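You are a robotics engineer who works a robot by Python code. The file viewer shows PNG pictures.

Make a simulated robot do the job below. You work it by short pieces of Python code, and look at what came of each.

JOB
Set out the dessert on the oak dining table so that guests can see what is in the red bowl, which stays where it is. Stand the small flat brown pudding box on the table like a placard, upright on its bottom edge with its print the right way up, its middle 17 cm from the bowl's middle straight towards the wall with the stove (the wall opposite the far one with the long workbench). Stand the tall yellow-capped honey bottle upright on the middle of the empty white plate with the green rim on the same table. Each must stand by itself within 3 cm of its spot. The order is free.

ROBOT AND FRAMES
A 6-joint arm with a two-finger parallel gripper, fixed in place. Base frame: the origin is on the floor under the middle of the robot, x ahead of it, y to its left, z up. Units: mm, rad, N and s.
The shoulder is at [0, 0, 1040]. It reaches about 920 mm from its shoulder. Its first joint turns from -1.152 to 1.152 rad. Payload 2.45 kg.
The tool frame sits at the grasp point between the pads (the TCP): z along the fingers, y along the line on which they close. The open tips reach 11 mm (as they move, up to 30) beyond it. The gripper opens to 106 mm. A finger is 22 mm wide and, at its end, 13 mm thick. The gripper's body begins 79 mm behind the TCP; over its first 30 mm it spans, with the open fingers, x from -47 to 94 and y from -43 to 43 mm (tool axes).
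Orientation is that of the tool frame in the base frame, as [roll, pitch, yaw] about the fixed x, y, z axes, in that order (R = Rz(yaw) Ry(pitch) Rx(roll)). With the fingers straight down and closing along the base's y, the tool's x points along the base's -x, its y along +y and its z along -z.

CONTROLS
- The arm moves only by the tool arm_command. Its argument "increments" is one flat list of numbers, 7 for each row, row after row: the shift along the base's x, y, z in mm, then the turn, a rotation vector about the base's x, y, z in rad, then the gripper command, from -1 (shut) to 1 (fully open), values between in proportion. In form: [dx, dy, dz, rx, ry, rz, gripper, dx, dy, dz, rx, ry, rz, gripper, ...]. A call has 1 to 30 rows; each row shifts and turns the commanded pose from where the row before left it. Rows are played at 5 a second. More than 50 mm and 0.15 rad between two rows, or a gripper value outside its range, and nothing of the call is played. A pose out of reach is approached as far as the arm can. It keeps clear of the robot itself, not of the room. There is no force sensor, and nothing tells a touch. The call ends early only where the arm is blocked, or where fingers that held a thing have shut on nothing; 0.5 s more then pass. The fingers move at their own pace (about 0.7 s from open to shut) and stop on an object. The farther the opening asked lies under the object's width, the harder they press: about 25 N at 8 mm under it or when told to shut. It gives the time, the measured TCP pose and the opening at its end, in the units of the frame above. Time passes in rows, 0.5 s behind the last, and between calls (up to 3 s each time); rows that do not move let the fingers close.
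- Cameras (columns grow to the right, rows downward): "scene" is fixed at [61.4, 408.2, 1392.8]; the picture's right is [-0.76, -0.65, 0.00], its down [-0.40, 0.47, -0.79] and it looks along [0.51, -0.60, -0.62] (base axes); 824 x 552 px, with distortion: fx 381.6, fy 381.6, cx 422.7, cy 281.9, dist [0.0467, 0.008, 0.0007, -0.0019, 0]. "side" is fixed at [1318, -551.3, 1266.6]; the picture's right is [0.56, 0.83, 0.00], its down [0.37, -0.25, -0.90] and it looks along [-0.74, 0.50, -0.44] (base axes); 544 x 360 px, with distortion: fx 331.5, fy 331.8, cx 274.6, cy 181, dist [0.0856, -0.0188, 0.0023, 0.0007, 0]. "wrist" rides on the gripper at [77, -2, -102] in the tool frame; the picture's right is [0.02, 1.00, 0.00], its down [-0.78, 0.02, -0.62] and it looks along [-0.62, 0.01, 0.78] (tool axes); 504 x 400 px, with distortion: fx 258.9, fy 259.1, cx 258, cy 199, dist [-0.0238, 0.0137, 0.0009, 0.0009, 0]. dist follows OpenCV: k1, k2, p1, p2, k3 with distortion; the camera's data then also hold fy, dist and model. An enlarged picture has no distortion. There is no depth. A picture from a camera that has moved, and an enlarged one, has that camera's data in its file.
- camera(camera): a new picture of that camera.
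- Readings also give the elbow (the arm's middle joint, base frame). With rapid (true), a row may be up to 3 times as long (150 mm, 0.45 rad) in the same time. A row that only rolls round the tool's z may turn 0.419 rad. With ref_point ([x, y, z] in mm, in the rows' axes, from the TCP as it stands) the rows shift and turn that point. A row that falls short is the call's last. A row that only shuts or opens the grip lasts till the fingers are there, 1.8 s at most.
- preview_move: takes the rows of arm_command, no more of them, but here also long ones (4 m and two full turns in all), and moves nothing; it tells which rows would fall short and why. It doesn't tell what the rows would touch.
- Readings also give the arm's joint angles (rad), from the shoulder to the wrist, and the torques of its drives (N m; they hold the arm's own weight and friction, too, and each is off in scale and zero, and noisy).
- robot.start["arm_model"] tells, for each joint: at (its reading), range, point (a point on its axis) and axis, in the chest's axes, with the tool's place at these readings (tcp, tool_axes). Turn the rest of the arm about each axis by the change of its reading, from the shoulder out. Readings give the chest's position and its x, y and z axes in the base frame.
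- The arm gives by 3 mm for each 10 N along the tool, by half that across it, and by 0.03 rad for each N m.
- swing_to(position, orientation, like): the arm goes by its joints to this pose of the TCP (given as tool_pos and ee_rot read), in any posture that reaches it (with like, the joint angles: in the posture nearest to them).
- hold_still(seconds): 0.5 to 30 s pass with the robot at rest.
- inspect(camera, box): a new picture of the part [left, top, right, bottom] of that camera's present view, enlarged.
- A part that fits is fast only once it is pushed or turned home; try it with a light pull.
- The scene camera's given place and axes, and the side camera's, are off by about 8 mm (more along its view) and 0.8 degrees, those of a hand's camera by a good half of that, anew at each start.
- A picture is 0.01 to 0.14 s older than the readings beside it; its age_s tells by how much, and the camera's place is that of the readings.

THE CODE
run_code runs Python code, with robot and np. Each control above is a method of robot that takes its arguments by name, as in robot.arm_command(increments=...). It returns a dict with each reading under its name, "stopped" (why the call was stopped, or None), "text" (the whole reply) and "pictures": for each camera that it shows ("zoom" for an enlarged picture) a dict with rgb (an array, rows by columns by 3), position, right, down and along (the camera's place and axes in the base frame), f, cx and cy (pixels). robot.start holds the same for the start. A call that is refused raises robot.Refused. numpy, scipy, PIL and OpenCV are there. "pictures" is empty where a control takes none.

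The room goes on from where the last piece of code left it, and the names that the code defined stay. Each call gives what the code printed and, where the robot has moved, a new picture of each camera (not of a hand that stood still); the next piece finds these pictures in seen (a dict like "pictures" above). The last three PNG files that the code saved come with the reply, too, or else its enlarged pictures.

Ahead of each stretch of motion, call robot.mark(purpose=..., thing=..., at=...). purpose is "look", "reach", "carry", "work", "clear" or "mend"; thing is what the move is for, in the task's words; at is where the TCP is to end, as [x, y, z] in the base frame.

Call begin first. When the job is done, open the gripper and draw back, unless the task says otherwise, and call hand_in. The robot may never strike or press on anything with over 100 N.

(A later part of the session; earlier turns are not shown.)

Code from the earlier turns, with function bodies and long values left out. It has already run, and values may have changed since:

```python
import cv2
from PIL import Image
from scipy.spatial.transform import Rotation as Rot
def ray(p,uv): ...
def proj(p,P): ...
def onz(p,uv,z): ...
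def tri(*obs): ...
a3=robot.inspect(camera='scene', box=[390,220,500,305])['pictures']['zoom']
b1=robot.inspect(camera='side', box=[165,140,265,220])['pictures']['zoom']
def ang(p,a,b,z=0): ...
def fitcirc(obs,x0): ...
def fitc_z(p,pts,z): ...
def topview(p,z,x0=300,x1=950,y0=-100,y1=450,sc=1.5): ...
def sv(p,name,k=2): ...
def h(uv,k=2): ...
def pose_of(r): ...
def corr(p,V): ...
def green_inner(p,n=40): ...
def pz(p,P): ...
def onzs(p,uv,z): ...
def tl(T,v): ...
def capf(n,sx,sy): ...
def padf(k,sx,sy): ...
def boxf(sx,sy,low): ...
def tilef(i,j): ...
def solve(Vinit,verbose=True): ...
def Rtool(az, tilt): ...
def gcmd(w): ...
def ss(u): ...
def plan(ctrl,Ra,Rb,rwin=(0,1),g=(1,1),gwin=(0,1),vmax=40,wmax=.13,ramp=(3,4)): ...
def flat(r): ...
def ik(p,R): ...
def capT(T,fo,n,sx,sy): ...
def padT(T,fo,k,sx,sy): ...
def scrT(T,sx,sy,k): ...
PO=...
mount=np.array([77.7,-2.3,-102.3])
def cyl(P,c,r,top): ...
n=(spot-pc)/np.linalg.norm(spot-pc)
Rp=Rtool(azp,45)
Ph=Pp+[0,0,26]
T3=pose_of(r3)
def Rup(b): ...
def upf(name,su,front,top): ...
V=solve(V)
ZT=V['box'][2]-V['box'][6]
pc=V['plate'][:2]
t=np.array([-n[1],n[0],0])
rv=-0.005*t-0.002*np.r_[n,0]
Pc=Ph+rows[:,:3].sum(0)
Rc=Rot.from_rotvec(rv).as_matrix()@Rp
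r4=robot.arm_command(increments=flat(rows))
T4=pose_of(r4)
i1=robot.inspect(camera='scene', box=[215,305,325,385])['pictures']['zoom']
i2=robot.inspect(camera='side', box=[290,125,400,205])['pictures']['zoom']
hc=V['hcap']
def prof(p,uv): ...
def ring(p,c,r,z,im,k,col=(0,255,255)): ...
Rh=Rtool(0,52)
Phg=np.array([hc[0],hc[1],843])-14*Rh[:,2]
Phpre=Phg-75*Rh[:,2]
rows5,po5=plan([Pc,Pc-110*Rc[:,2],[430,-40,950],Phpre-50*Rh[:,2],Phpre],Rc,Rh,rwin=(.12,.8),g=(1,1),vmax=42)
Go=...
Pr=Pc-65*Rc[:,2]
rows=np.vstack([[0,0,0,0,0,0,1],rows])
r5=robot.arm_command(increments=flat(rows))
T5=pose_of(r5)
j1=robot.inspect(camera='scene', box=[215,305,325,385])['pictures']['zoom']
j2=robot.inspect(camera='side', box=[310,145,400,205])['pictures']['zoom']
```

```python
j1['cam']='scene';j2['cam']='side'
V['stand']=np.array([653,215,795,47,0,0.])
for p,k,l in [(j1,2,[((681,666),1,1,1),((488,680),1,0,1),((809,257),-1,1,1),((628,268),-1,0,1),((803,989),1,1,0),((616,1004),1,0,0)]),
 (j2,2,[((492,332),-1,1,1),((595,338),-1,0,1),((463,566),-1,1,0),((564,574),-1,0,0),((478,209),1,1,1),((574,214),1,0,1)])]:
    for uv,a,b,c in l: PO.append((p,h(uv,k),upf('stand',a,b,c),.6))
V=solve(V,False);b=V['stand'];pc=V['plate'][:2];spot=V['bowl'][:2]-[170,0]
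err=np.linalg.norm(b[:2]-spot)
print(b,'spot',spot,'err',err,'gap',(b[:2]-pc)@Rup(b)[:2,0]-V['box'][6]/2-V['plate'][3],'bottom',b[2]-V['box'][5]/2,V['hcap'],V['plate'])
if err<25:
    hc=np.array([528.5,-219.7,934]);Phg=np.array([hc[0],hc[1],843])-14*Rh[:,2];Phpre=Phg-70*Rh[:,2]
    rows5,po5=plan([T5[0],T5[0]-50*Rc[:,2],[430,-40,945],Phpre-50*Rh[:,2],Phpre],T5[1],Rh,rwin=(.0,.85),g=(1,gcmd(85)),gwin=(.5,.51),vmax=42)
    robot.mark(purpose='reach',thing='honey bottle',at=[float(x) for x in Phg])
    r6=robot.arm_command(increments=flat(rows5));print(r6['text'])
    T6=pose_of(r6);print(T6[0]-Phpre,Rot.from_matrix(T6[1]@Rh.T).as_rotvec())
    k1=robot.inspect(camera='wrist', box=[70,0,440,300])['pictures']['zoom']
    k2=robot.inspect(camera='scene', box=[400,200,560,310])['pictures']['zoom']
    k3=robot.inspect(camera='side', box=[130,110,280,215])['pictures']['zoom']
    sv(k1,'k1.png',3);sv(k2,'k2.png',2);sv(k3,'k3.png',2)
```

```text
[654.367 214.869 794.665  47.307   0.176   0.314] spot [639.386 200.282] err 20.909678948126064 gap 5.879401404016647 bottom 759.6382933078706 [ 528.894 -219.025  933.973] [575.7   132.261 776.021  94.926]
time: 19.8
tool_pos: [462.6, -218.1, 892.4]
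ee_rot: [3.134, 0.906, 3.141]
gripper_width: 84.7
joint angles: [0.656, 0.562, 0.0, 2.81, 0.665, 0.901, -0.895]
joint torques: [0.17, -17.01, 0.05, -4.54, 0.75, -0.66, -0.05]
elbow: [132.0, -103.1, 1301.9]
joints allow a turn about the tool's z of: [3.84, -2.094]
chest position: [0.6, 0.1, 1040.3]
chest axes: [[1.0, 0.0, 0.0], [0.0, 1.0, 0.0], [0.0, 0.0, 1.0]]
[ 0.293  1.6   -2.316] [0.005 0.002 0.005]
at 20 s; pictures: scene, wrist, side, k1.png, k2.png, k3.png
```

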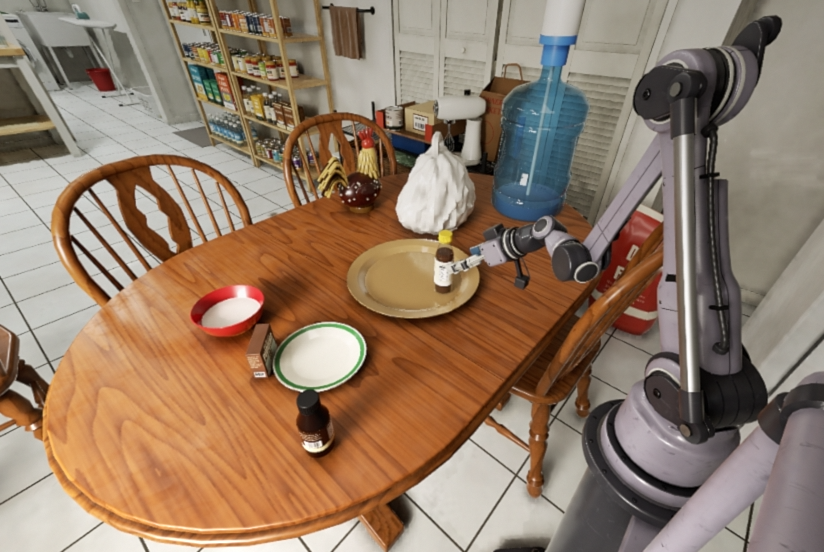

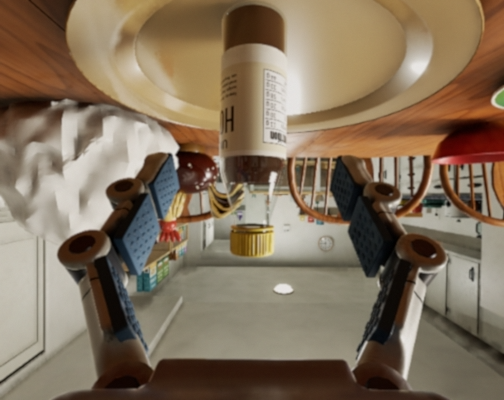

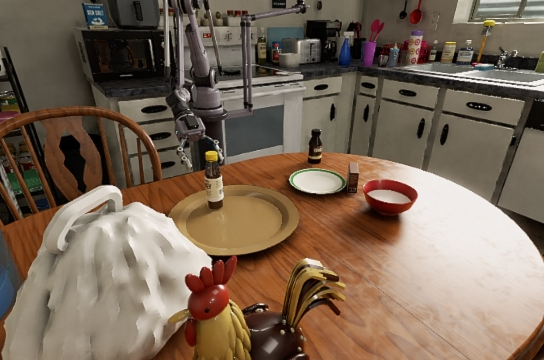

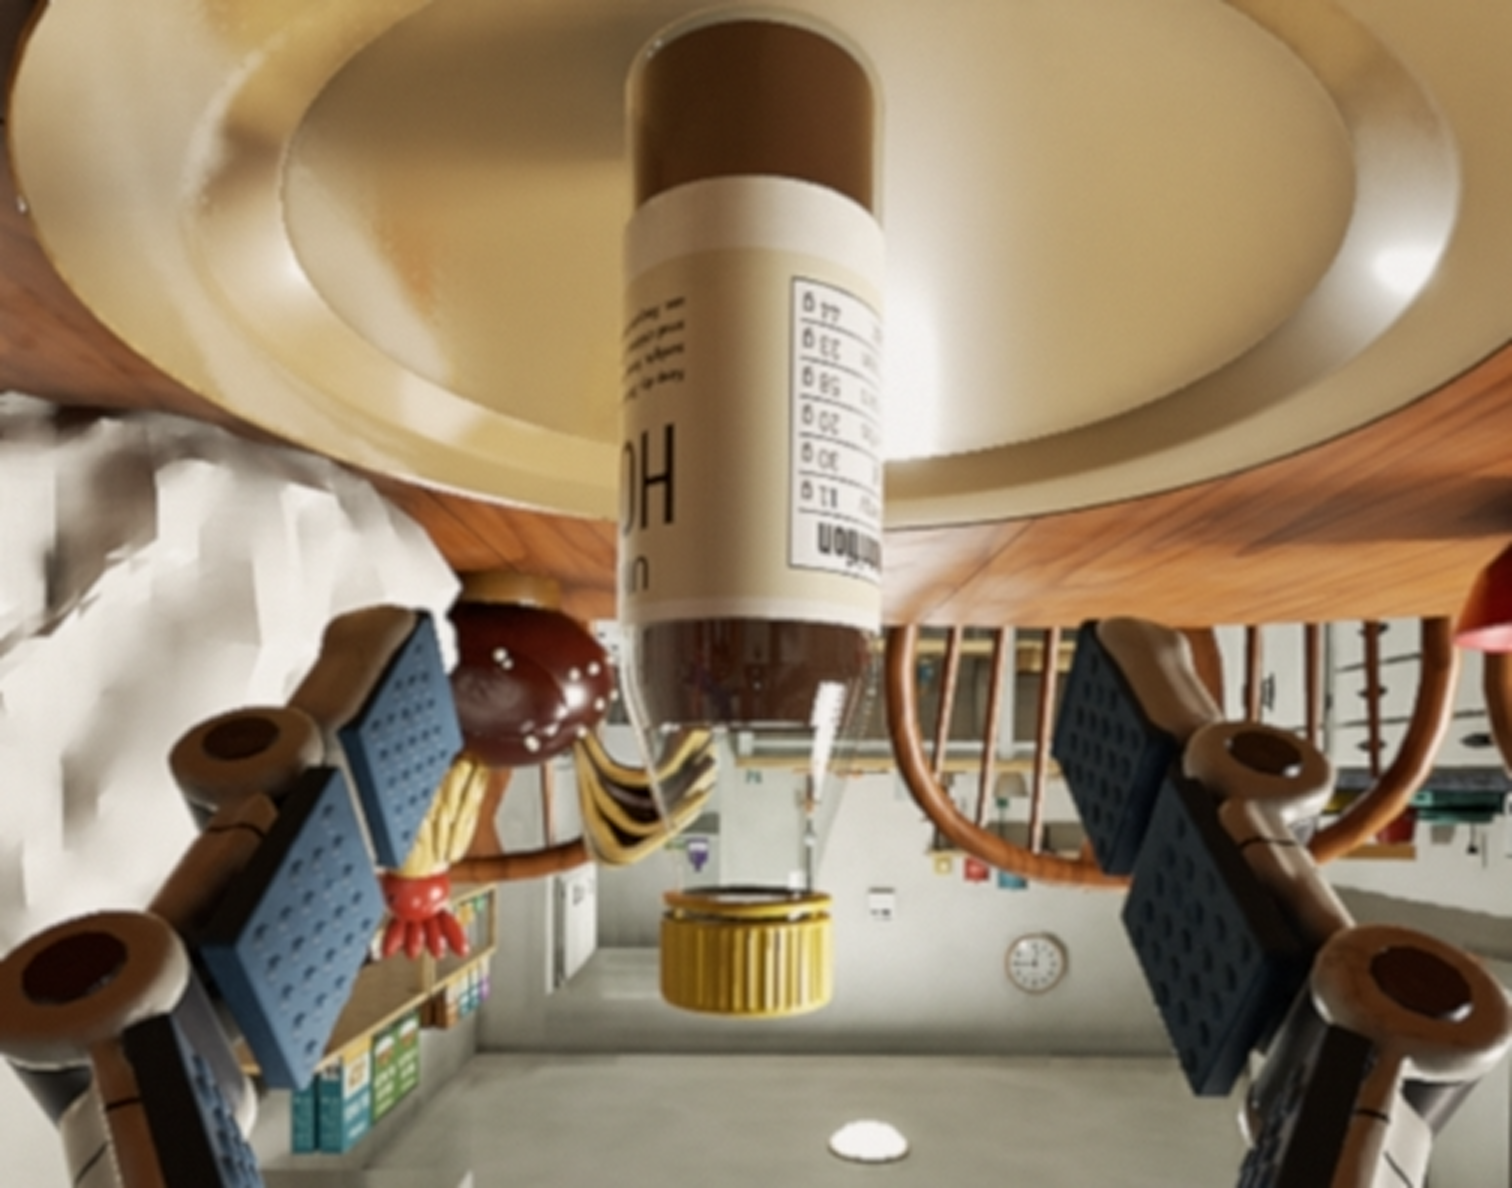

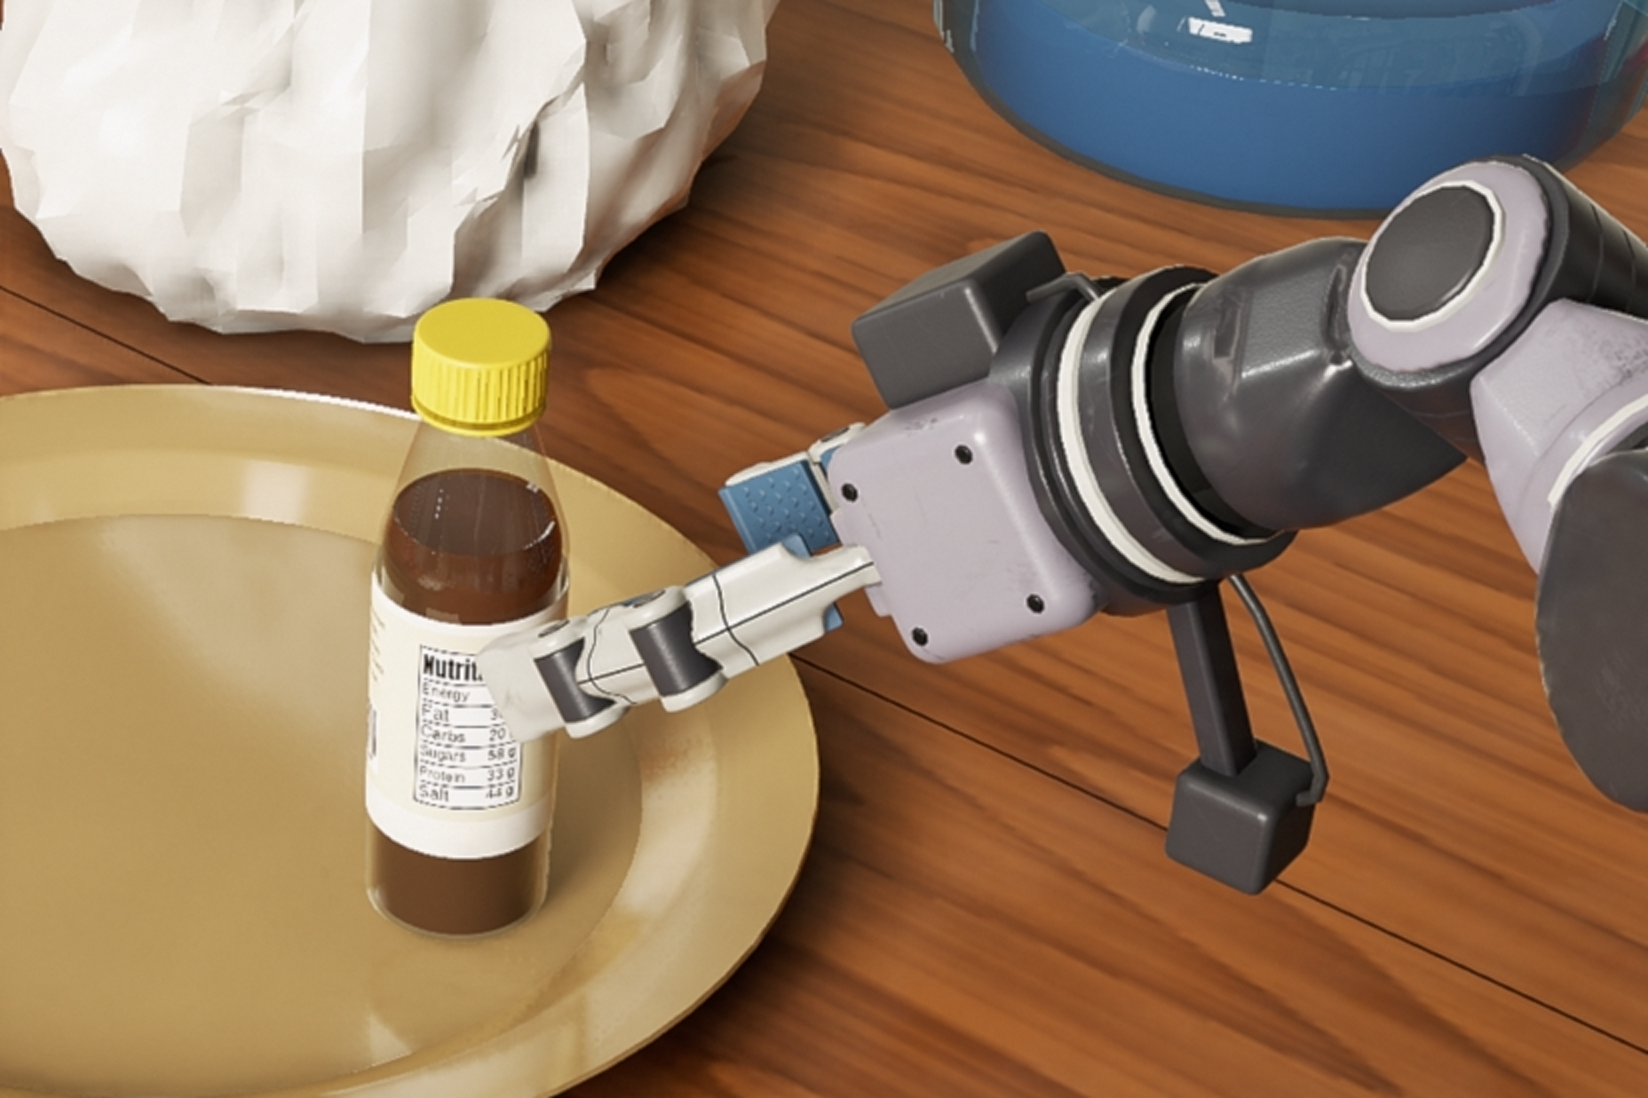

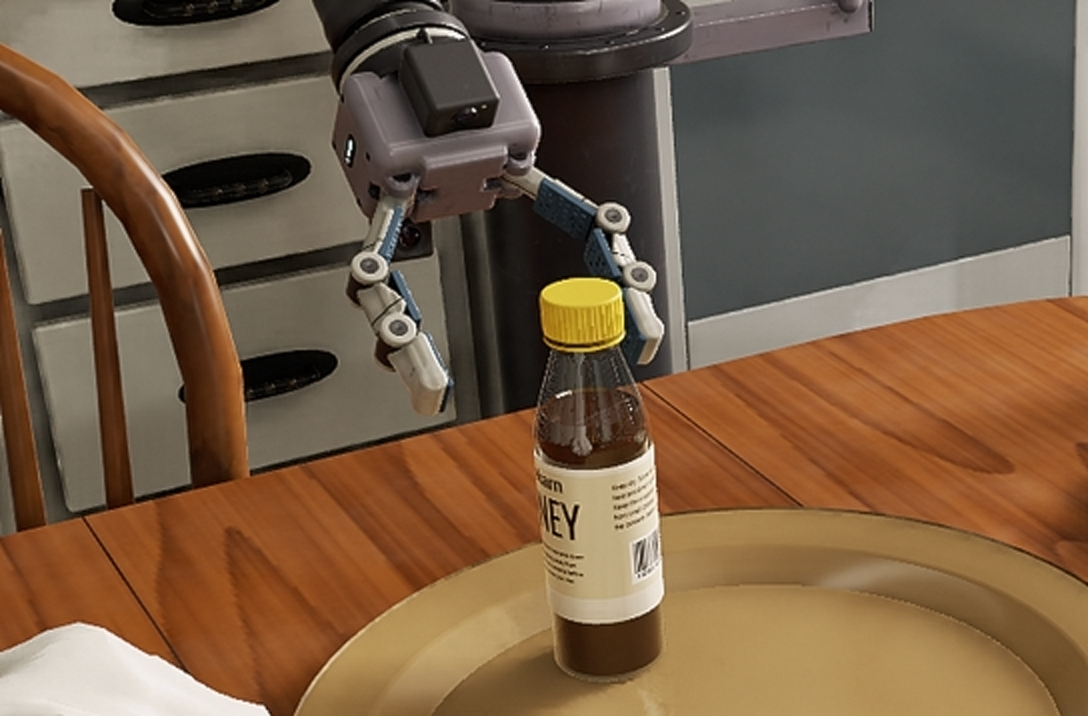

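```python
k1['cam']='wrist';k1['T']=T6;k2['cam']='scene';k3['cam']='side'
print((k1['position']-T6[0])@T6[1]);k1['pos_given']=k1['position'];k1['position']=tl(T6,mount)
for uv,sx,j in [((964,454),-1,3),((850,492),-1,2),((1035,603),1,3),((920,636),1,2)]: PO.append((k2,h(uv),scrT(T6,sx,1,j),.8))
V['fo2']=np.array([-10.7,10.])
for uv,nm,sy in [((369,266),'cap1',-1),((398,328),'cap2',-1),((614,217),'cap1',1),((639,275),'cap2',1)]: PO.append((k3,h(uv),capT(T6,'fo2',nm,-1,sy),.8))
for uv,nm,sy in [((73,971),'cap1',-1),((241,739),'cap2',-1),((1419,987),'cap1',1),((1263,753),'cap2',1)]: PO.append((k1,h(uv,3),capT(T6,'fo2',nm,1,sy),.5))
V=solve(V)
q=corr(k1,V)
for l,r_ in [((623,260),(884,260)),((621,400),(884,400)),((617,600),(883,600))]:
    o,dl=ray(q,h(l,3));_,dr=ray(q,h(r_,3));al=np.arctan2(dl[1],dl[0]);ar=np.arctan2(dr[1],dr[0])
    dd=24.2/np.sin(abs(ar-al)/2);print(o[:2]+dd*np.array([np.cos((al+ar)/2),np.sin((al+ar)/2)]))
# platter floor circle
fl=[(corr(k1,V),[h(u,3) for u in [(283,190),(305,105),(370,35),(310,285),(400,365),(560,432),(1000,450),(1200,385),(1320,280),(1355,180),(1320,70)]]),
    (corr(k2,V),[h(u) for u in [(50,523),(200,514),(330,530),(600,690),(640,790),(610,900)]]),
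    (corr(k3,V),[h(u) for u in [(440,705),(500,650),(700,591),(800,585),(900,603),(1000,655)]])]
print('platter floor',fitcirc(fl,[590,-200,765,110]))
```

```text
[  76.491   -1.007 -101.164]
scene [ -9.4  -1.1  -2.  -12.2  -0.1  14.6] +- [1.  1.  1.4 1.7 1.5 1.2]
side [11.6 -0.4  0.3  4.7  0.6  3. ] +- [1.5 1.5 1.7 0.9 1.5 1.7]
wrist [-1.7  2.2  3.9 -1.2 -5.3 -0.9] +- [0.2 0.2 0.5 0.9 1.3 1.2]
cap1 [ 11.4  66.4 -52.7] +- [0.3 0.3 0.5]
cap2 [ 11.6  65.5 -20.7] +- [0.3 0.2 0.5]
pad [ 10.6   9.4 -17.3 -24.2 -49.4] +- [0.2 0.5 0.6 0.6 0.6]
box [419.8 188.  786.4   0.2  83.   70.1  26.5] +- [0.2 0.4 0.5 0.2 0.3 0.2 0.2]
plate [575.7 132.6 775.6  95. ] +- [0.4 0.5 0.4 0.2]
bowl [809.5 200.5 817.7  74.6] +- [0.6 0.6 0.5 0.2]
hcap [ 528.7 -218.9  933.4] +- [0.8 0.5 0.7]
vcap [420.9 251.2 887.4] +- [0.8 0.7 0.8]
tile [  0.1 242.1 -23.4 309.4] +- [0.2 2.2 2.3 1.6]
fo1 [-3.9  4.8] +- [0.2 0.3]
scr [  17.    39.   -92.4 -124.4] +- [0.2 0.3 0.5 0.5]
held [649.  213.8 819.4  46.9  -0.1   0.4] +- [0.4 0.4 0.4 0.3 0.3 0.3]
stand [654.5 215.2 794.2  47.3   0.2   0.3] +- [0.4 0.5 0.4 0.3 0.3 0.3]
fo2 [-10.5  10.2] +- [0.3 0.4]
rms 0.600678517470905 [(14, np.float64(2.2)), (25, np.float64(2.1))]
[ 528.841 -220.161]
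[ 527.119 -219.954]
[ 524.613 -219.855]
platter floor (array([ 619.972, -205.384,  765.855,  130.701]), np.float64(1.8782420438167788))
at 20 s; pictures: none, as the robot has not moved
```

```python
hc=np.array([528,-219.8,933.5]);Phg=np.array([hc[0],hc[1],843])-13.5*Rh[:,2]
rows,_=plan([T6[0],Phg],Rh,Rh,g=(gcmd(85),gcmd(85)),vmax=20,ramp=(2,3))
rows=np.vstack([rows,[0,0,0,0,0,0,-1]])
robot.mark(purpose='reach',thing='honey bottle',at=[float(x) for x in Phg])
r7=robot.arm_command(increments=flat(rows));print(r7['text'])
T7=pose_of(r7);print(T7[0]-Phg,Rot.from_matrix(T7[1]@Rh.T).as_rotvec())
l2=robot.inspect(camera='scene', box=[400,200,560,310])['pictures']['zoom']
sv(l2,'l2.png',2)
l3=robot.inspect(camera='scene', box=[265,315,375,397])['pictures']['zoom'];l3['cam']='scene'
l4=robot.inspect(camera='side', box=[275,150,365,210])['pictures']['zoom'];l4['cam']='side'
def ptop(p,z):
    xs=np.arange(pc[0]+100,pc[0]-100,-.3);ys=np.arange(pc[1]+100,pc[1]-100,-.3)
    X,Y=np.meshgrid(xs,ys,indexing='ij');uv=pz(corr(p,V),np.stack([X.ravel(),Y.ravel(),np.full(X.size,z)],1)).reshape(X.shape+(2,)).astype(np.float32)
    g=cv2.GaussianBlur(cv2.remap(p['rgb'].astype(np.float32).mean(2),uv[...,0],uv[...,1],cv2.INTER_LINEAR),(0,0),2)
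    m=np.hypot(X-pc[0],Y-pc[1])<75;lo,hi=np.percentile(g[m],[1,99]);o=np.clip((g-lo)/(hi-lo)*255,0,255).astype(np.uint8)
    o=np.dstack([o]*3);cv2.circle(o,(333,333),int(55/.3),(255,0,0),1);return o
Image.fromarray(np.hstack([ptop(l3,765),ptop(l4,765)])).save('pl.png')
```

```text
time: 22.5
tool_pos: [516.9, -221.4, 854.1]
ee_rot: [3.133, 0.908, 3.139]
gripper_width: 46.9
joint angles: [0.581, 0.761, 0.0, 2.824, 0.616, 0.853, -0.817]
joint torques: [-0.01, -18.88, 0.05, -4.71, 0.69, -0.74, -0.06]
elbow: [182.5, -117.1, 1264.3]
joints allow a turn about the tool's z of: [3.84, -2.094]
chest position: [0.6, 0.1, 1040.3]
chest axes: [[1.0, 0.0, 0.0], [0.0, 1.0, 0.0], [0.0, 0.0, 1.0]]
[-0.462 -1.6    2.789] [ 0.005 -0.     0.004]
at 23 s; pictures: scene, wrist, side, l2.png, pl.png
```

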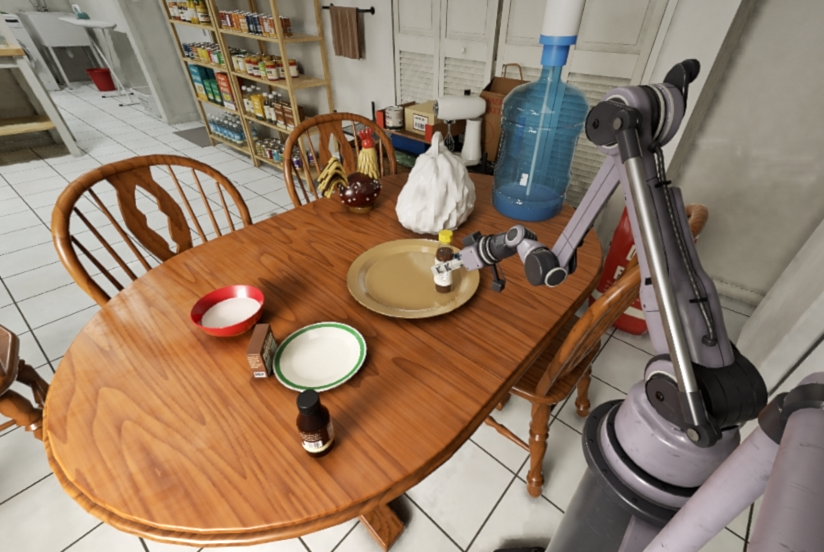

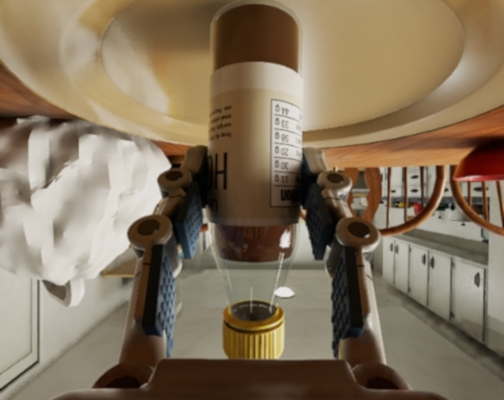

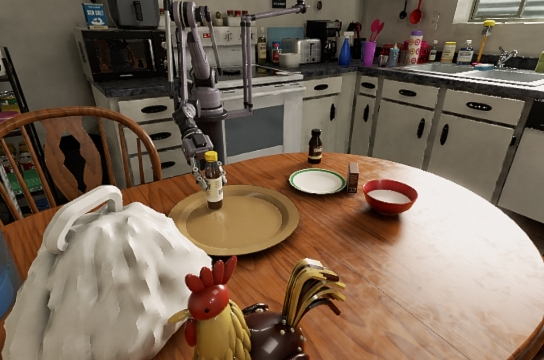

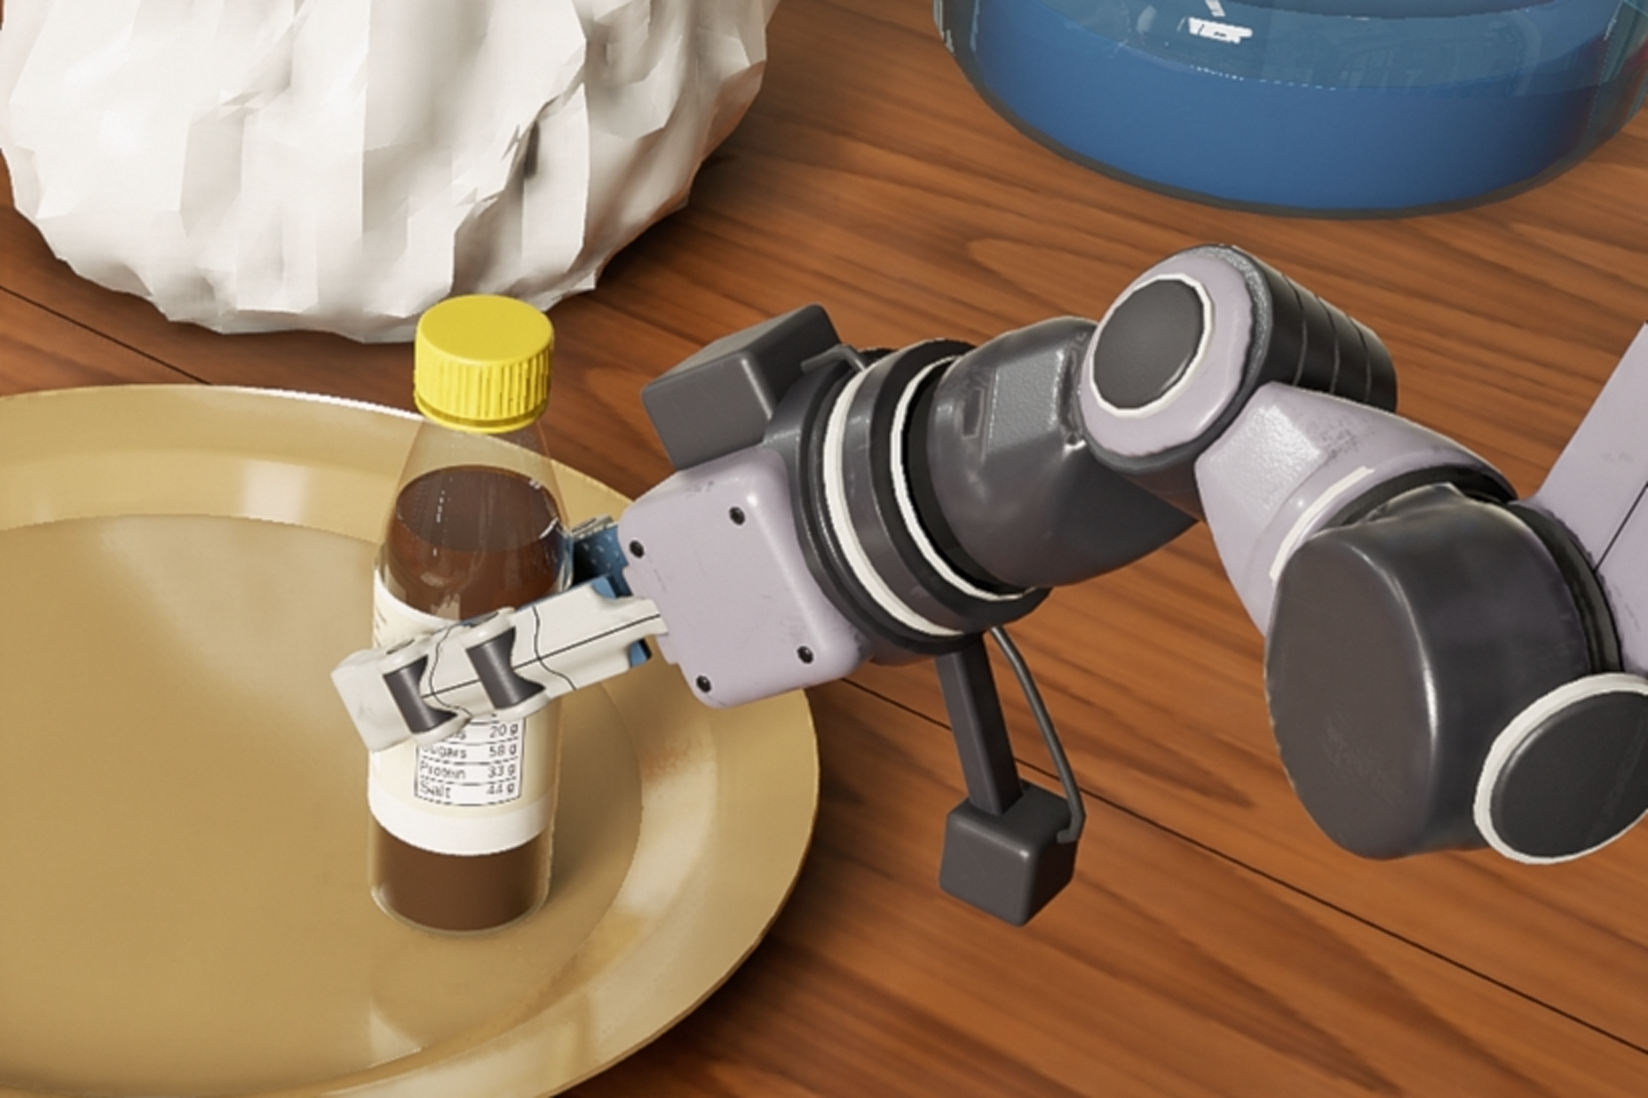

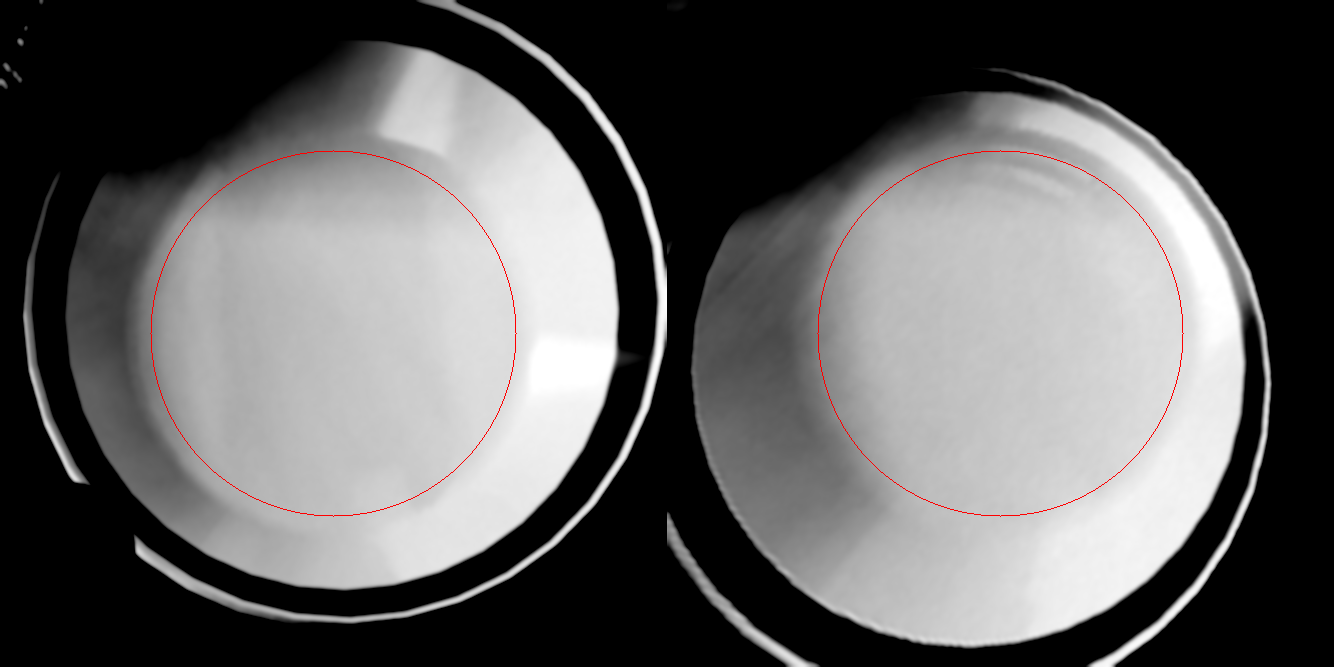

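```python
pc=V['plate'][:2]
A0=T7[0];A1=A0+np.r_[pc-[528,-221.1],0];Ah=A1+[0,0,9]
rows8,po8=plan([A0,A0+[0,0,75],A1+[0,0,75],Ah],Rh,Rh,g=(-1,-1),vmax=36,ramp=(4,5))
for p,R in po8: print((p-A0).round(0),end=' ')
pv=robot.preview_move(increments=flat(rows8))['text'];print(pv)
assert 'every row' in pv
robot.mark(purpose='carry',thing='honey bottle',at=[float(x) for x in A1])
r8=robot.arm_command(increments=flat(rows8));print(r8['text'])
T8=pose_of(r8);print(T8[0]-Ah,Rot.from_matrix(T8[1]@T7[1].T).as_rotvec())
m1=robot.inspect(camera='scene', box=[240,280,400,395])['pictures']['zoom'];m1['cam']='scene'
m2=robot.inspect(camera='side', box=[265,122,375,200])['pictures']['zoom'];m2['cam']='side'
for p,nm in((m1,'m1.png'),(m2,'m2.png')):
    im=cv2.resize(p['rgb'],None,fx=2,fy=2,interpolation=cv2.INTER_CUBIC)
    for z,r in((774,22),(942.5,15)): ring(p,pc,r,z,im,2)
    Image.fromarray(im).save(nm)
```

```text
[0. 0. 0.] [0. 0. 4.] [ 0.  2. 17.] [ 2. 13. 35.] [ 5. 36. 52.] [ 9. 67. 64.] [13. 99. 70.] [ 18. 132.  74.] [ 22. 166.  75.] [ 27. 199.  75.] [ 31. 232.  73.] [ 36. 265.  69.] [ 40. 298.  62.] [ 44. 325.  51.] [ 46. 344.  37.] [ 47. 352.  22.] [ 48. 354.  12.] [ 48. 354.   9.] every row is in reach
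time: 26.4
tool_pos: [564.4, 131.6, 861.1]
ee_rot: [3.135, 0.906, 3.137]
gripper_width: 46.9
joint angles: [-0.325, 0.738, 0.0, 2.793, -0.382, 0.726, 0.497]
joint torques: [0.11, -19.03, 0.1, -5.06, -0.67, -1.26, -0.03]
elbow: [199.7, 67.2, 1271.1]
joints allow a turn about the tool's z of: [2.443, -3.491]
chest position: [0.6, 0.1, 1040.3]
chest axes: [[1.0, 0.0, 0.0], [0.0, 1.0, 0.0], [0.0, 0.0, 1.0]]
[-0.244 -0.732 -2.   ] [-0.001  0.002 -0.004]
at 26 s; pictures: scene, wrist, side, m1.png, m2.png
```

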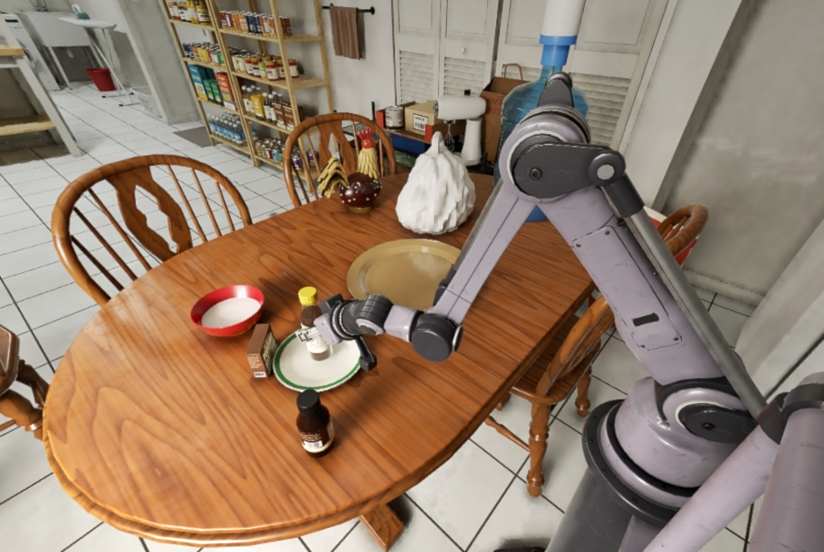

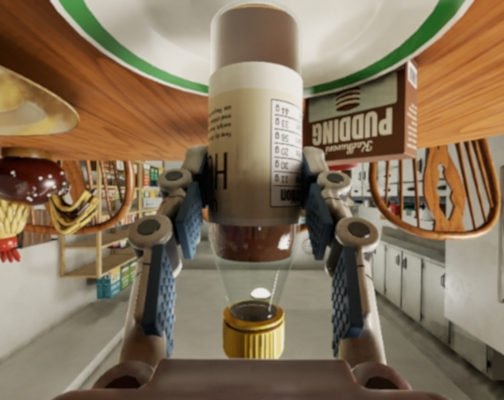

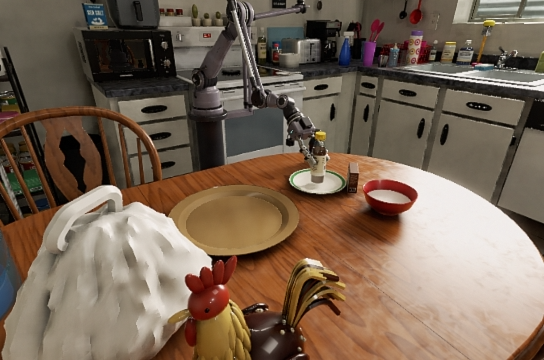

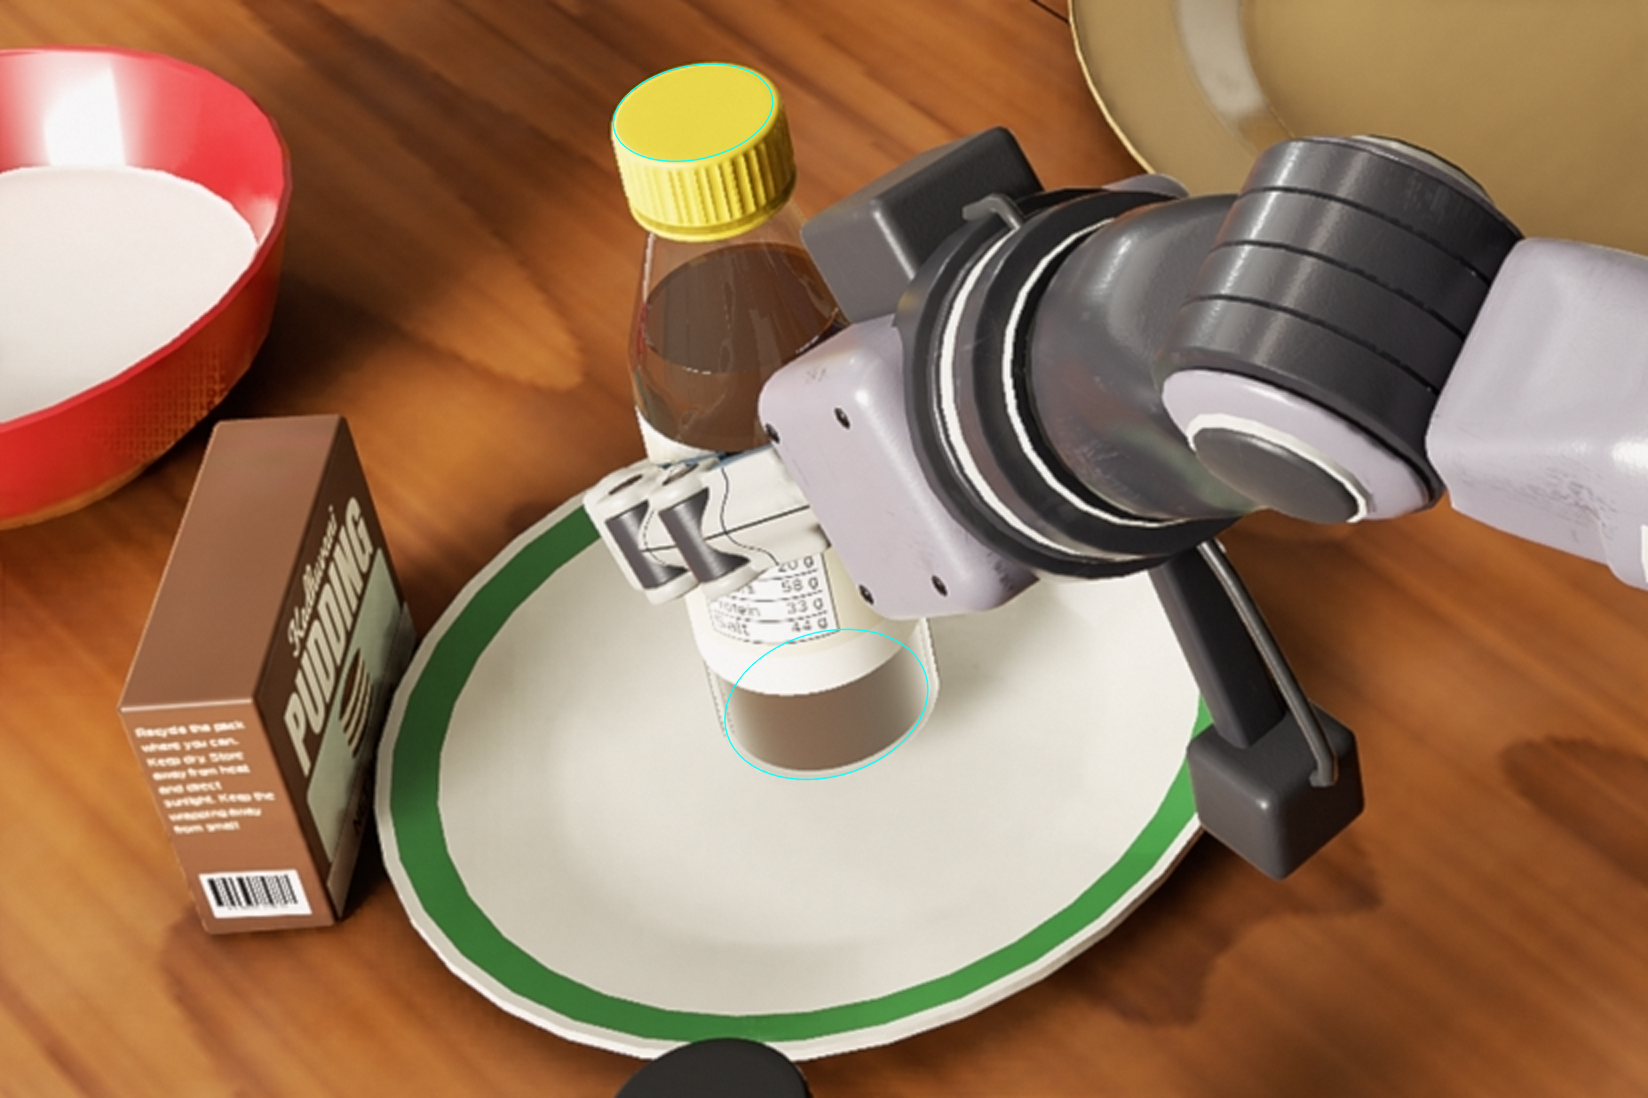

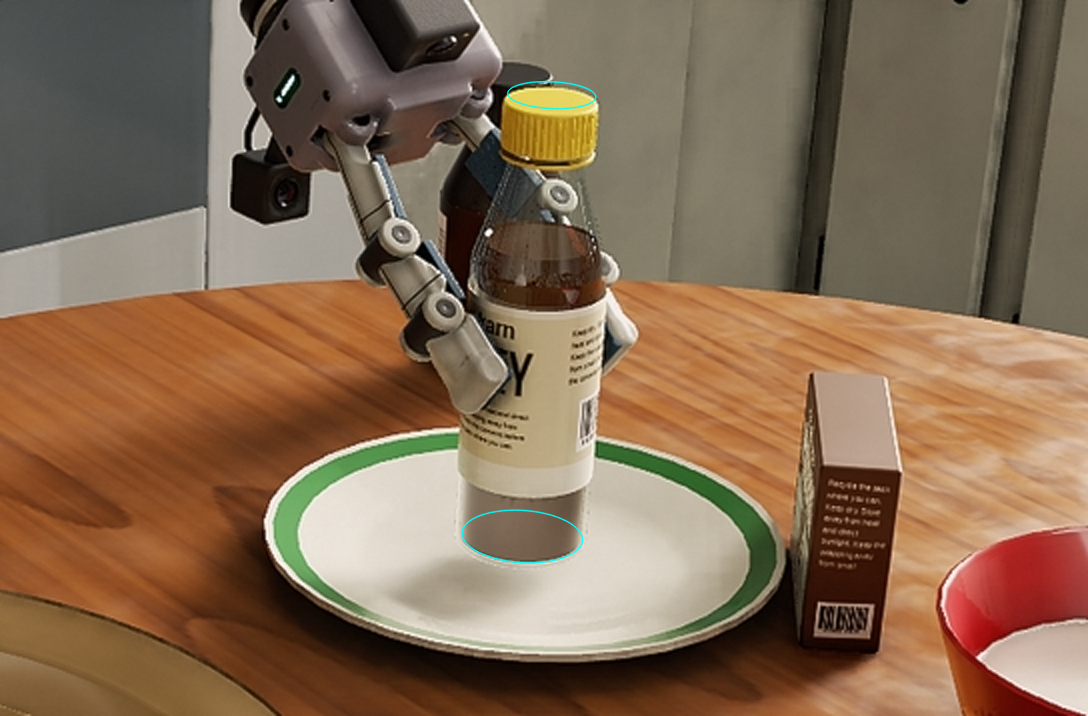

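```python
rows=np.array([[0.1,0.3,-3.5,0,0,0,-1],[0.1,0.3,-3.5,0,0,0,-1],[0,0,-2,0,0,0,-1],[0,0,-1,0,0,0,-1]])
robot.mark(purpose='carry',thing='honey bottle',at=[float(x) for x in T8[0]+rows[:,:3].sum(0)])
r9=robot.arm_command(increments=flat(rows));print(r9['text'])
T9=pose_of(r9);print(T9[0]-T8[0])
n1=robot.inspect(camera='scene', box=[240,280,400,395])['pictures']['zoom'];n1['cam']='scene'
n2=robot.inspect(camera='side', box=[265,122,375,200])['pictures']['zoom'];n2['cam']='side'
def ycen(p):
    im=p['rgb'].astype(int);m=((im[...,0]>120)&(im[...,1]>0.75*im[...,0])&(im[...,2]<0.5*im[...,1])).astype(np.uint8)
    m=cv2.morphologyEx(m,cv2.MORPH_CLOSE,np.ones((5,5),np.uint8))
    k,lab,st,ce=cv2.connectedComponentsWithStats(m);i=1+np.argmax(st[1:,4]);return st[i],ce[i]
print(ycen(m2),ycen(n2),ycen(m1),ycen(n1))
print('px per 10mm',pz(corr(n2,V),[*pc,925])-pz(corr(n2,V),[*pc,935]),pz(corr(n1,V),[*pc,925])-pz(corr(n1,V),[*pc,935]))
sv(n2,'n2.png',2)
```

```text
time: 27.3
tool_pos: [564.5, 132.4, 853.4]
ee_rot: [3.137, 0.912, 3.14]
gripper_width: 46.9
joint angles: [-0.328, 0.766, 0.0, 2.82, -0.389, 0.724, 0.506]
joint torques: [0.05, -16.46, 0.03, -4.12, 0.13, -0.24, -0.12]
elbow: [206.1, 69.5, 1263.4]
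joints allow a turn about the tool's z of: [2.443, -3.491]
chest position: [0.5, 0.1, 1040.3]
chest axes: [[1.0, 0.0, 0.0001], [0.0, 1.0, 0.0], [-0.0001, 0.0, 1.0]]
[ 0.1  0.8 -7.7]
(array([ 251,   43,   48,   43, 1416], dtype=int32), array([276.675,  63.698])) (array([ 251,   53,   47,   42, 1406], dtype=int32), array([275.79 ,  73.513])) (array([ 305,   31,   86,   91, 5025], dtype=int32), array([352.444,  71.292])) (array([ 312,   49,   82,   91, 5019], dtype=int32), array([355.673,  89.061]))
px per 10mm [[-0.93  13.871]] [[ 4.438 19.644]]
at 27 s; pictures: scene, wrist, side, n2.png
```

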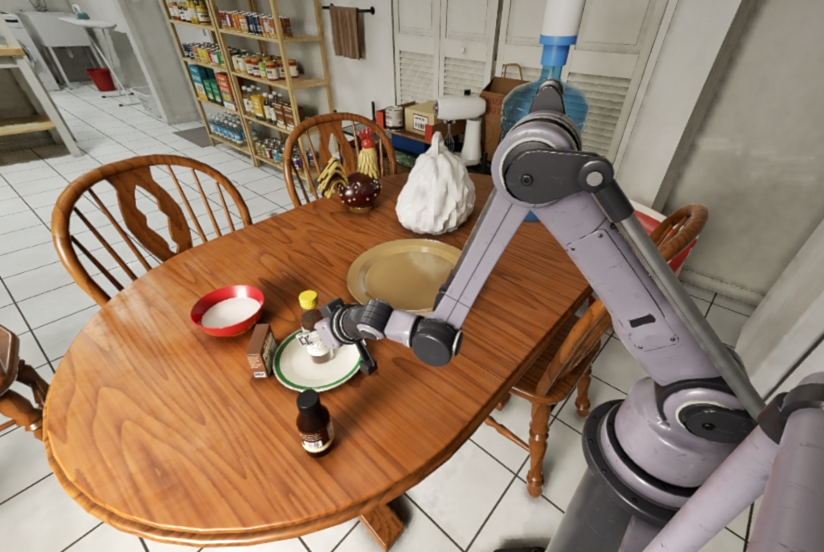

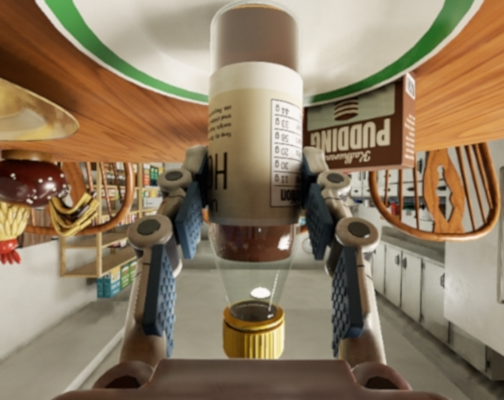

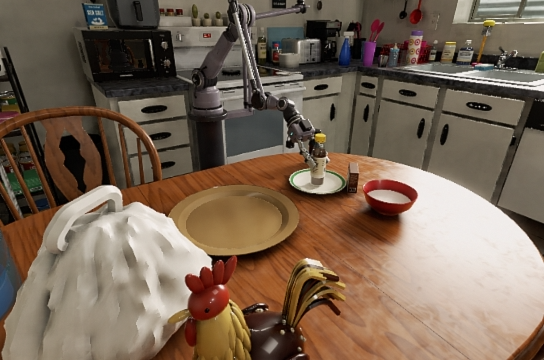

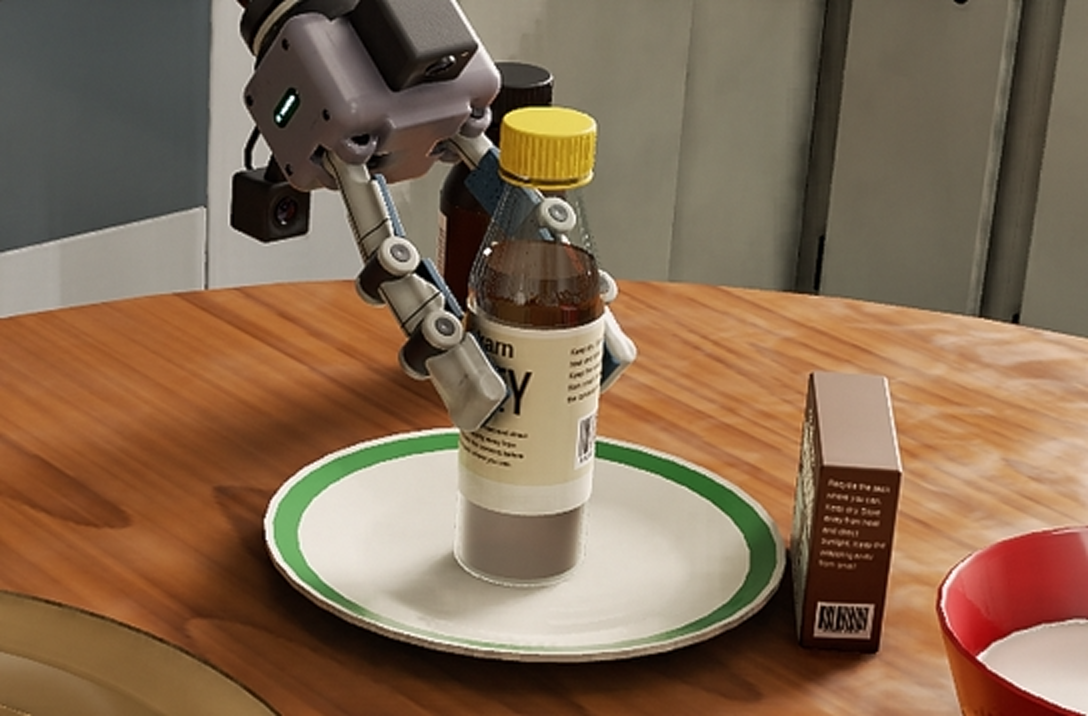

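```python
Pe=T9[0]-150*Rh[:,2]+[0,0,25]
rows,_=plan([T9[0],T9[0]-95*Rh[:,2],Pe],Rh,Rh,g=(1,1),vmax=32,ramp=(3,3))
rows=np.vstack([[0,0,0,0,0,0,1],rows])
pv=robot.preview_move(increments=flat(rows))['text'];print(pv)
assert 'every row' in pv
robot.mark(purpose='clear',thing='honey bottle',at=[float(x) for x in Pe])
r10=robot.arm_command(increments=flat(rows));print(r10['text'])
q1=robot.inspect(camera='scene', box=[180,270,380,400])['pictures']['zoom'];q1['cam']='scene'
q2=robot.inspect(camera='side', box=[275,120,425,220])['pictures']['zoom'];q2['cam']='side'
spot=V['bowl'][:2]-[170,0]
for p,nm in((q1,'q1.png'),(q2,'q2.png')):
    im=cv2.resize(p['rgb'],None,fx=2,fy=2,interpolation=cv2.INTER_CUBIC)
    for z,r in((765,22),(933.5,15),(V['plate'][2],V['plate'][3])): ring(p,pc,r,z,im,2)
    ring(p,V['bowl'],V['bowl'][3],V['bowl'][2],im,2)
    ring(p,spot,30,829.5,im,2,(0,255,0));ring(p,V['stand'],1,829.5,im,2)
    Image.fromarray(im).save(nm)
print('box off spot',np.linalg.norm(V['stand'][:2]-spot))
```

```text
every row is in reach
time: 30.1
tool_pos: [447.1, 131.7, 968.4]
ee_rot: [3.14, 0.905, -3.142]
gripper_width: 106.2
joint angles: [-0.452, 0.14, 0.0, 2.571, -0.506, 0.784, 0.665]
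joint torques: [0.46, -10.97, -0.01, -6.01, -0.63, -0.91, -0.09]
elbow: [36.8, 19.7, 1347.2]
joints allow a turn about the tool's z of: [2.269, -3.665]
chest position: [0.6, 0.1, 1040.3]
chest axes: [[1.0, 0.0, 0.0], [0.0, 1.0, 0.0], [0.0, 0.0, 1.0]]
box off spot 21.000362878887383
at 30 s; pictures: scene, wrist, side, q1.png, q2.png
```

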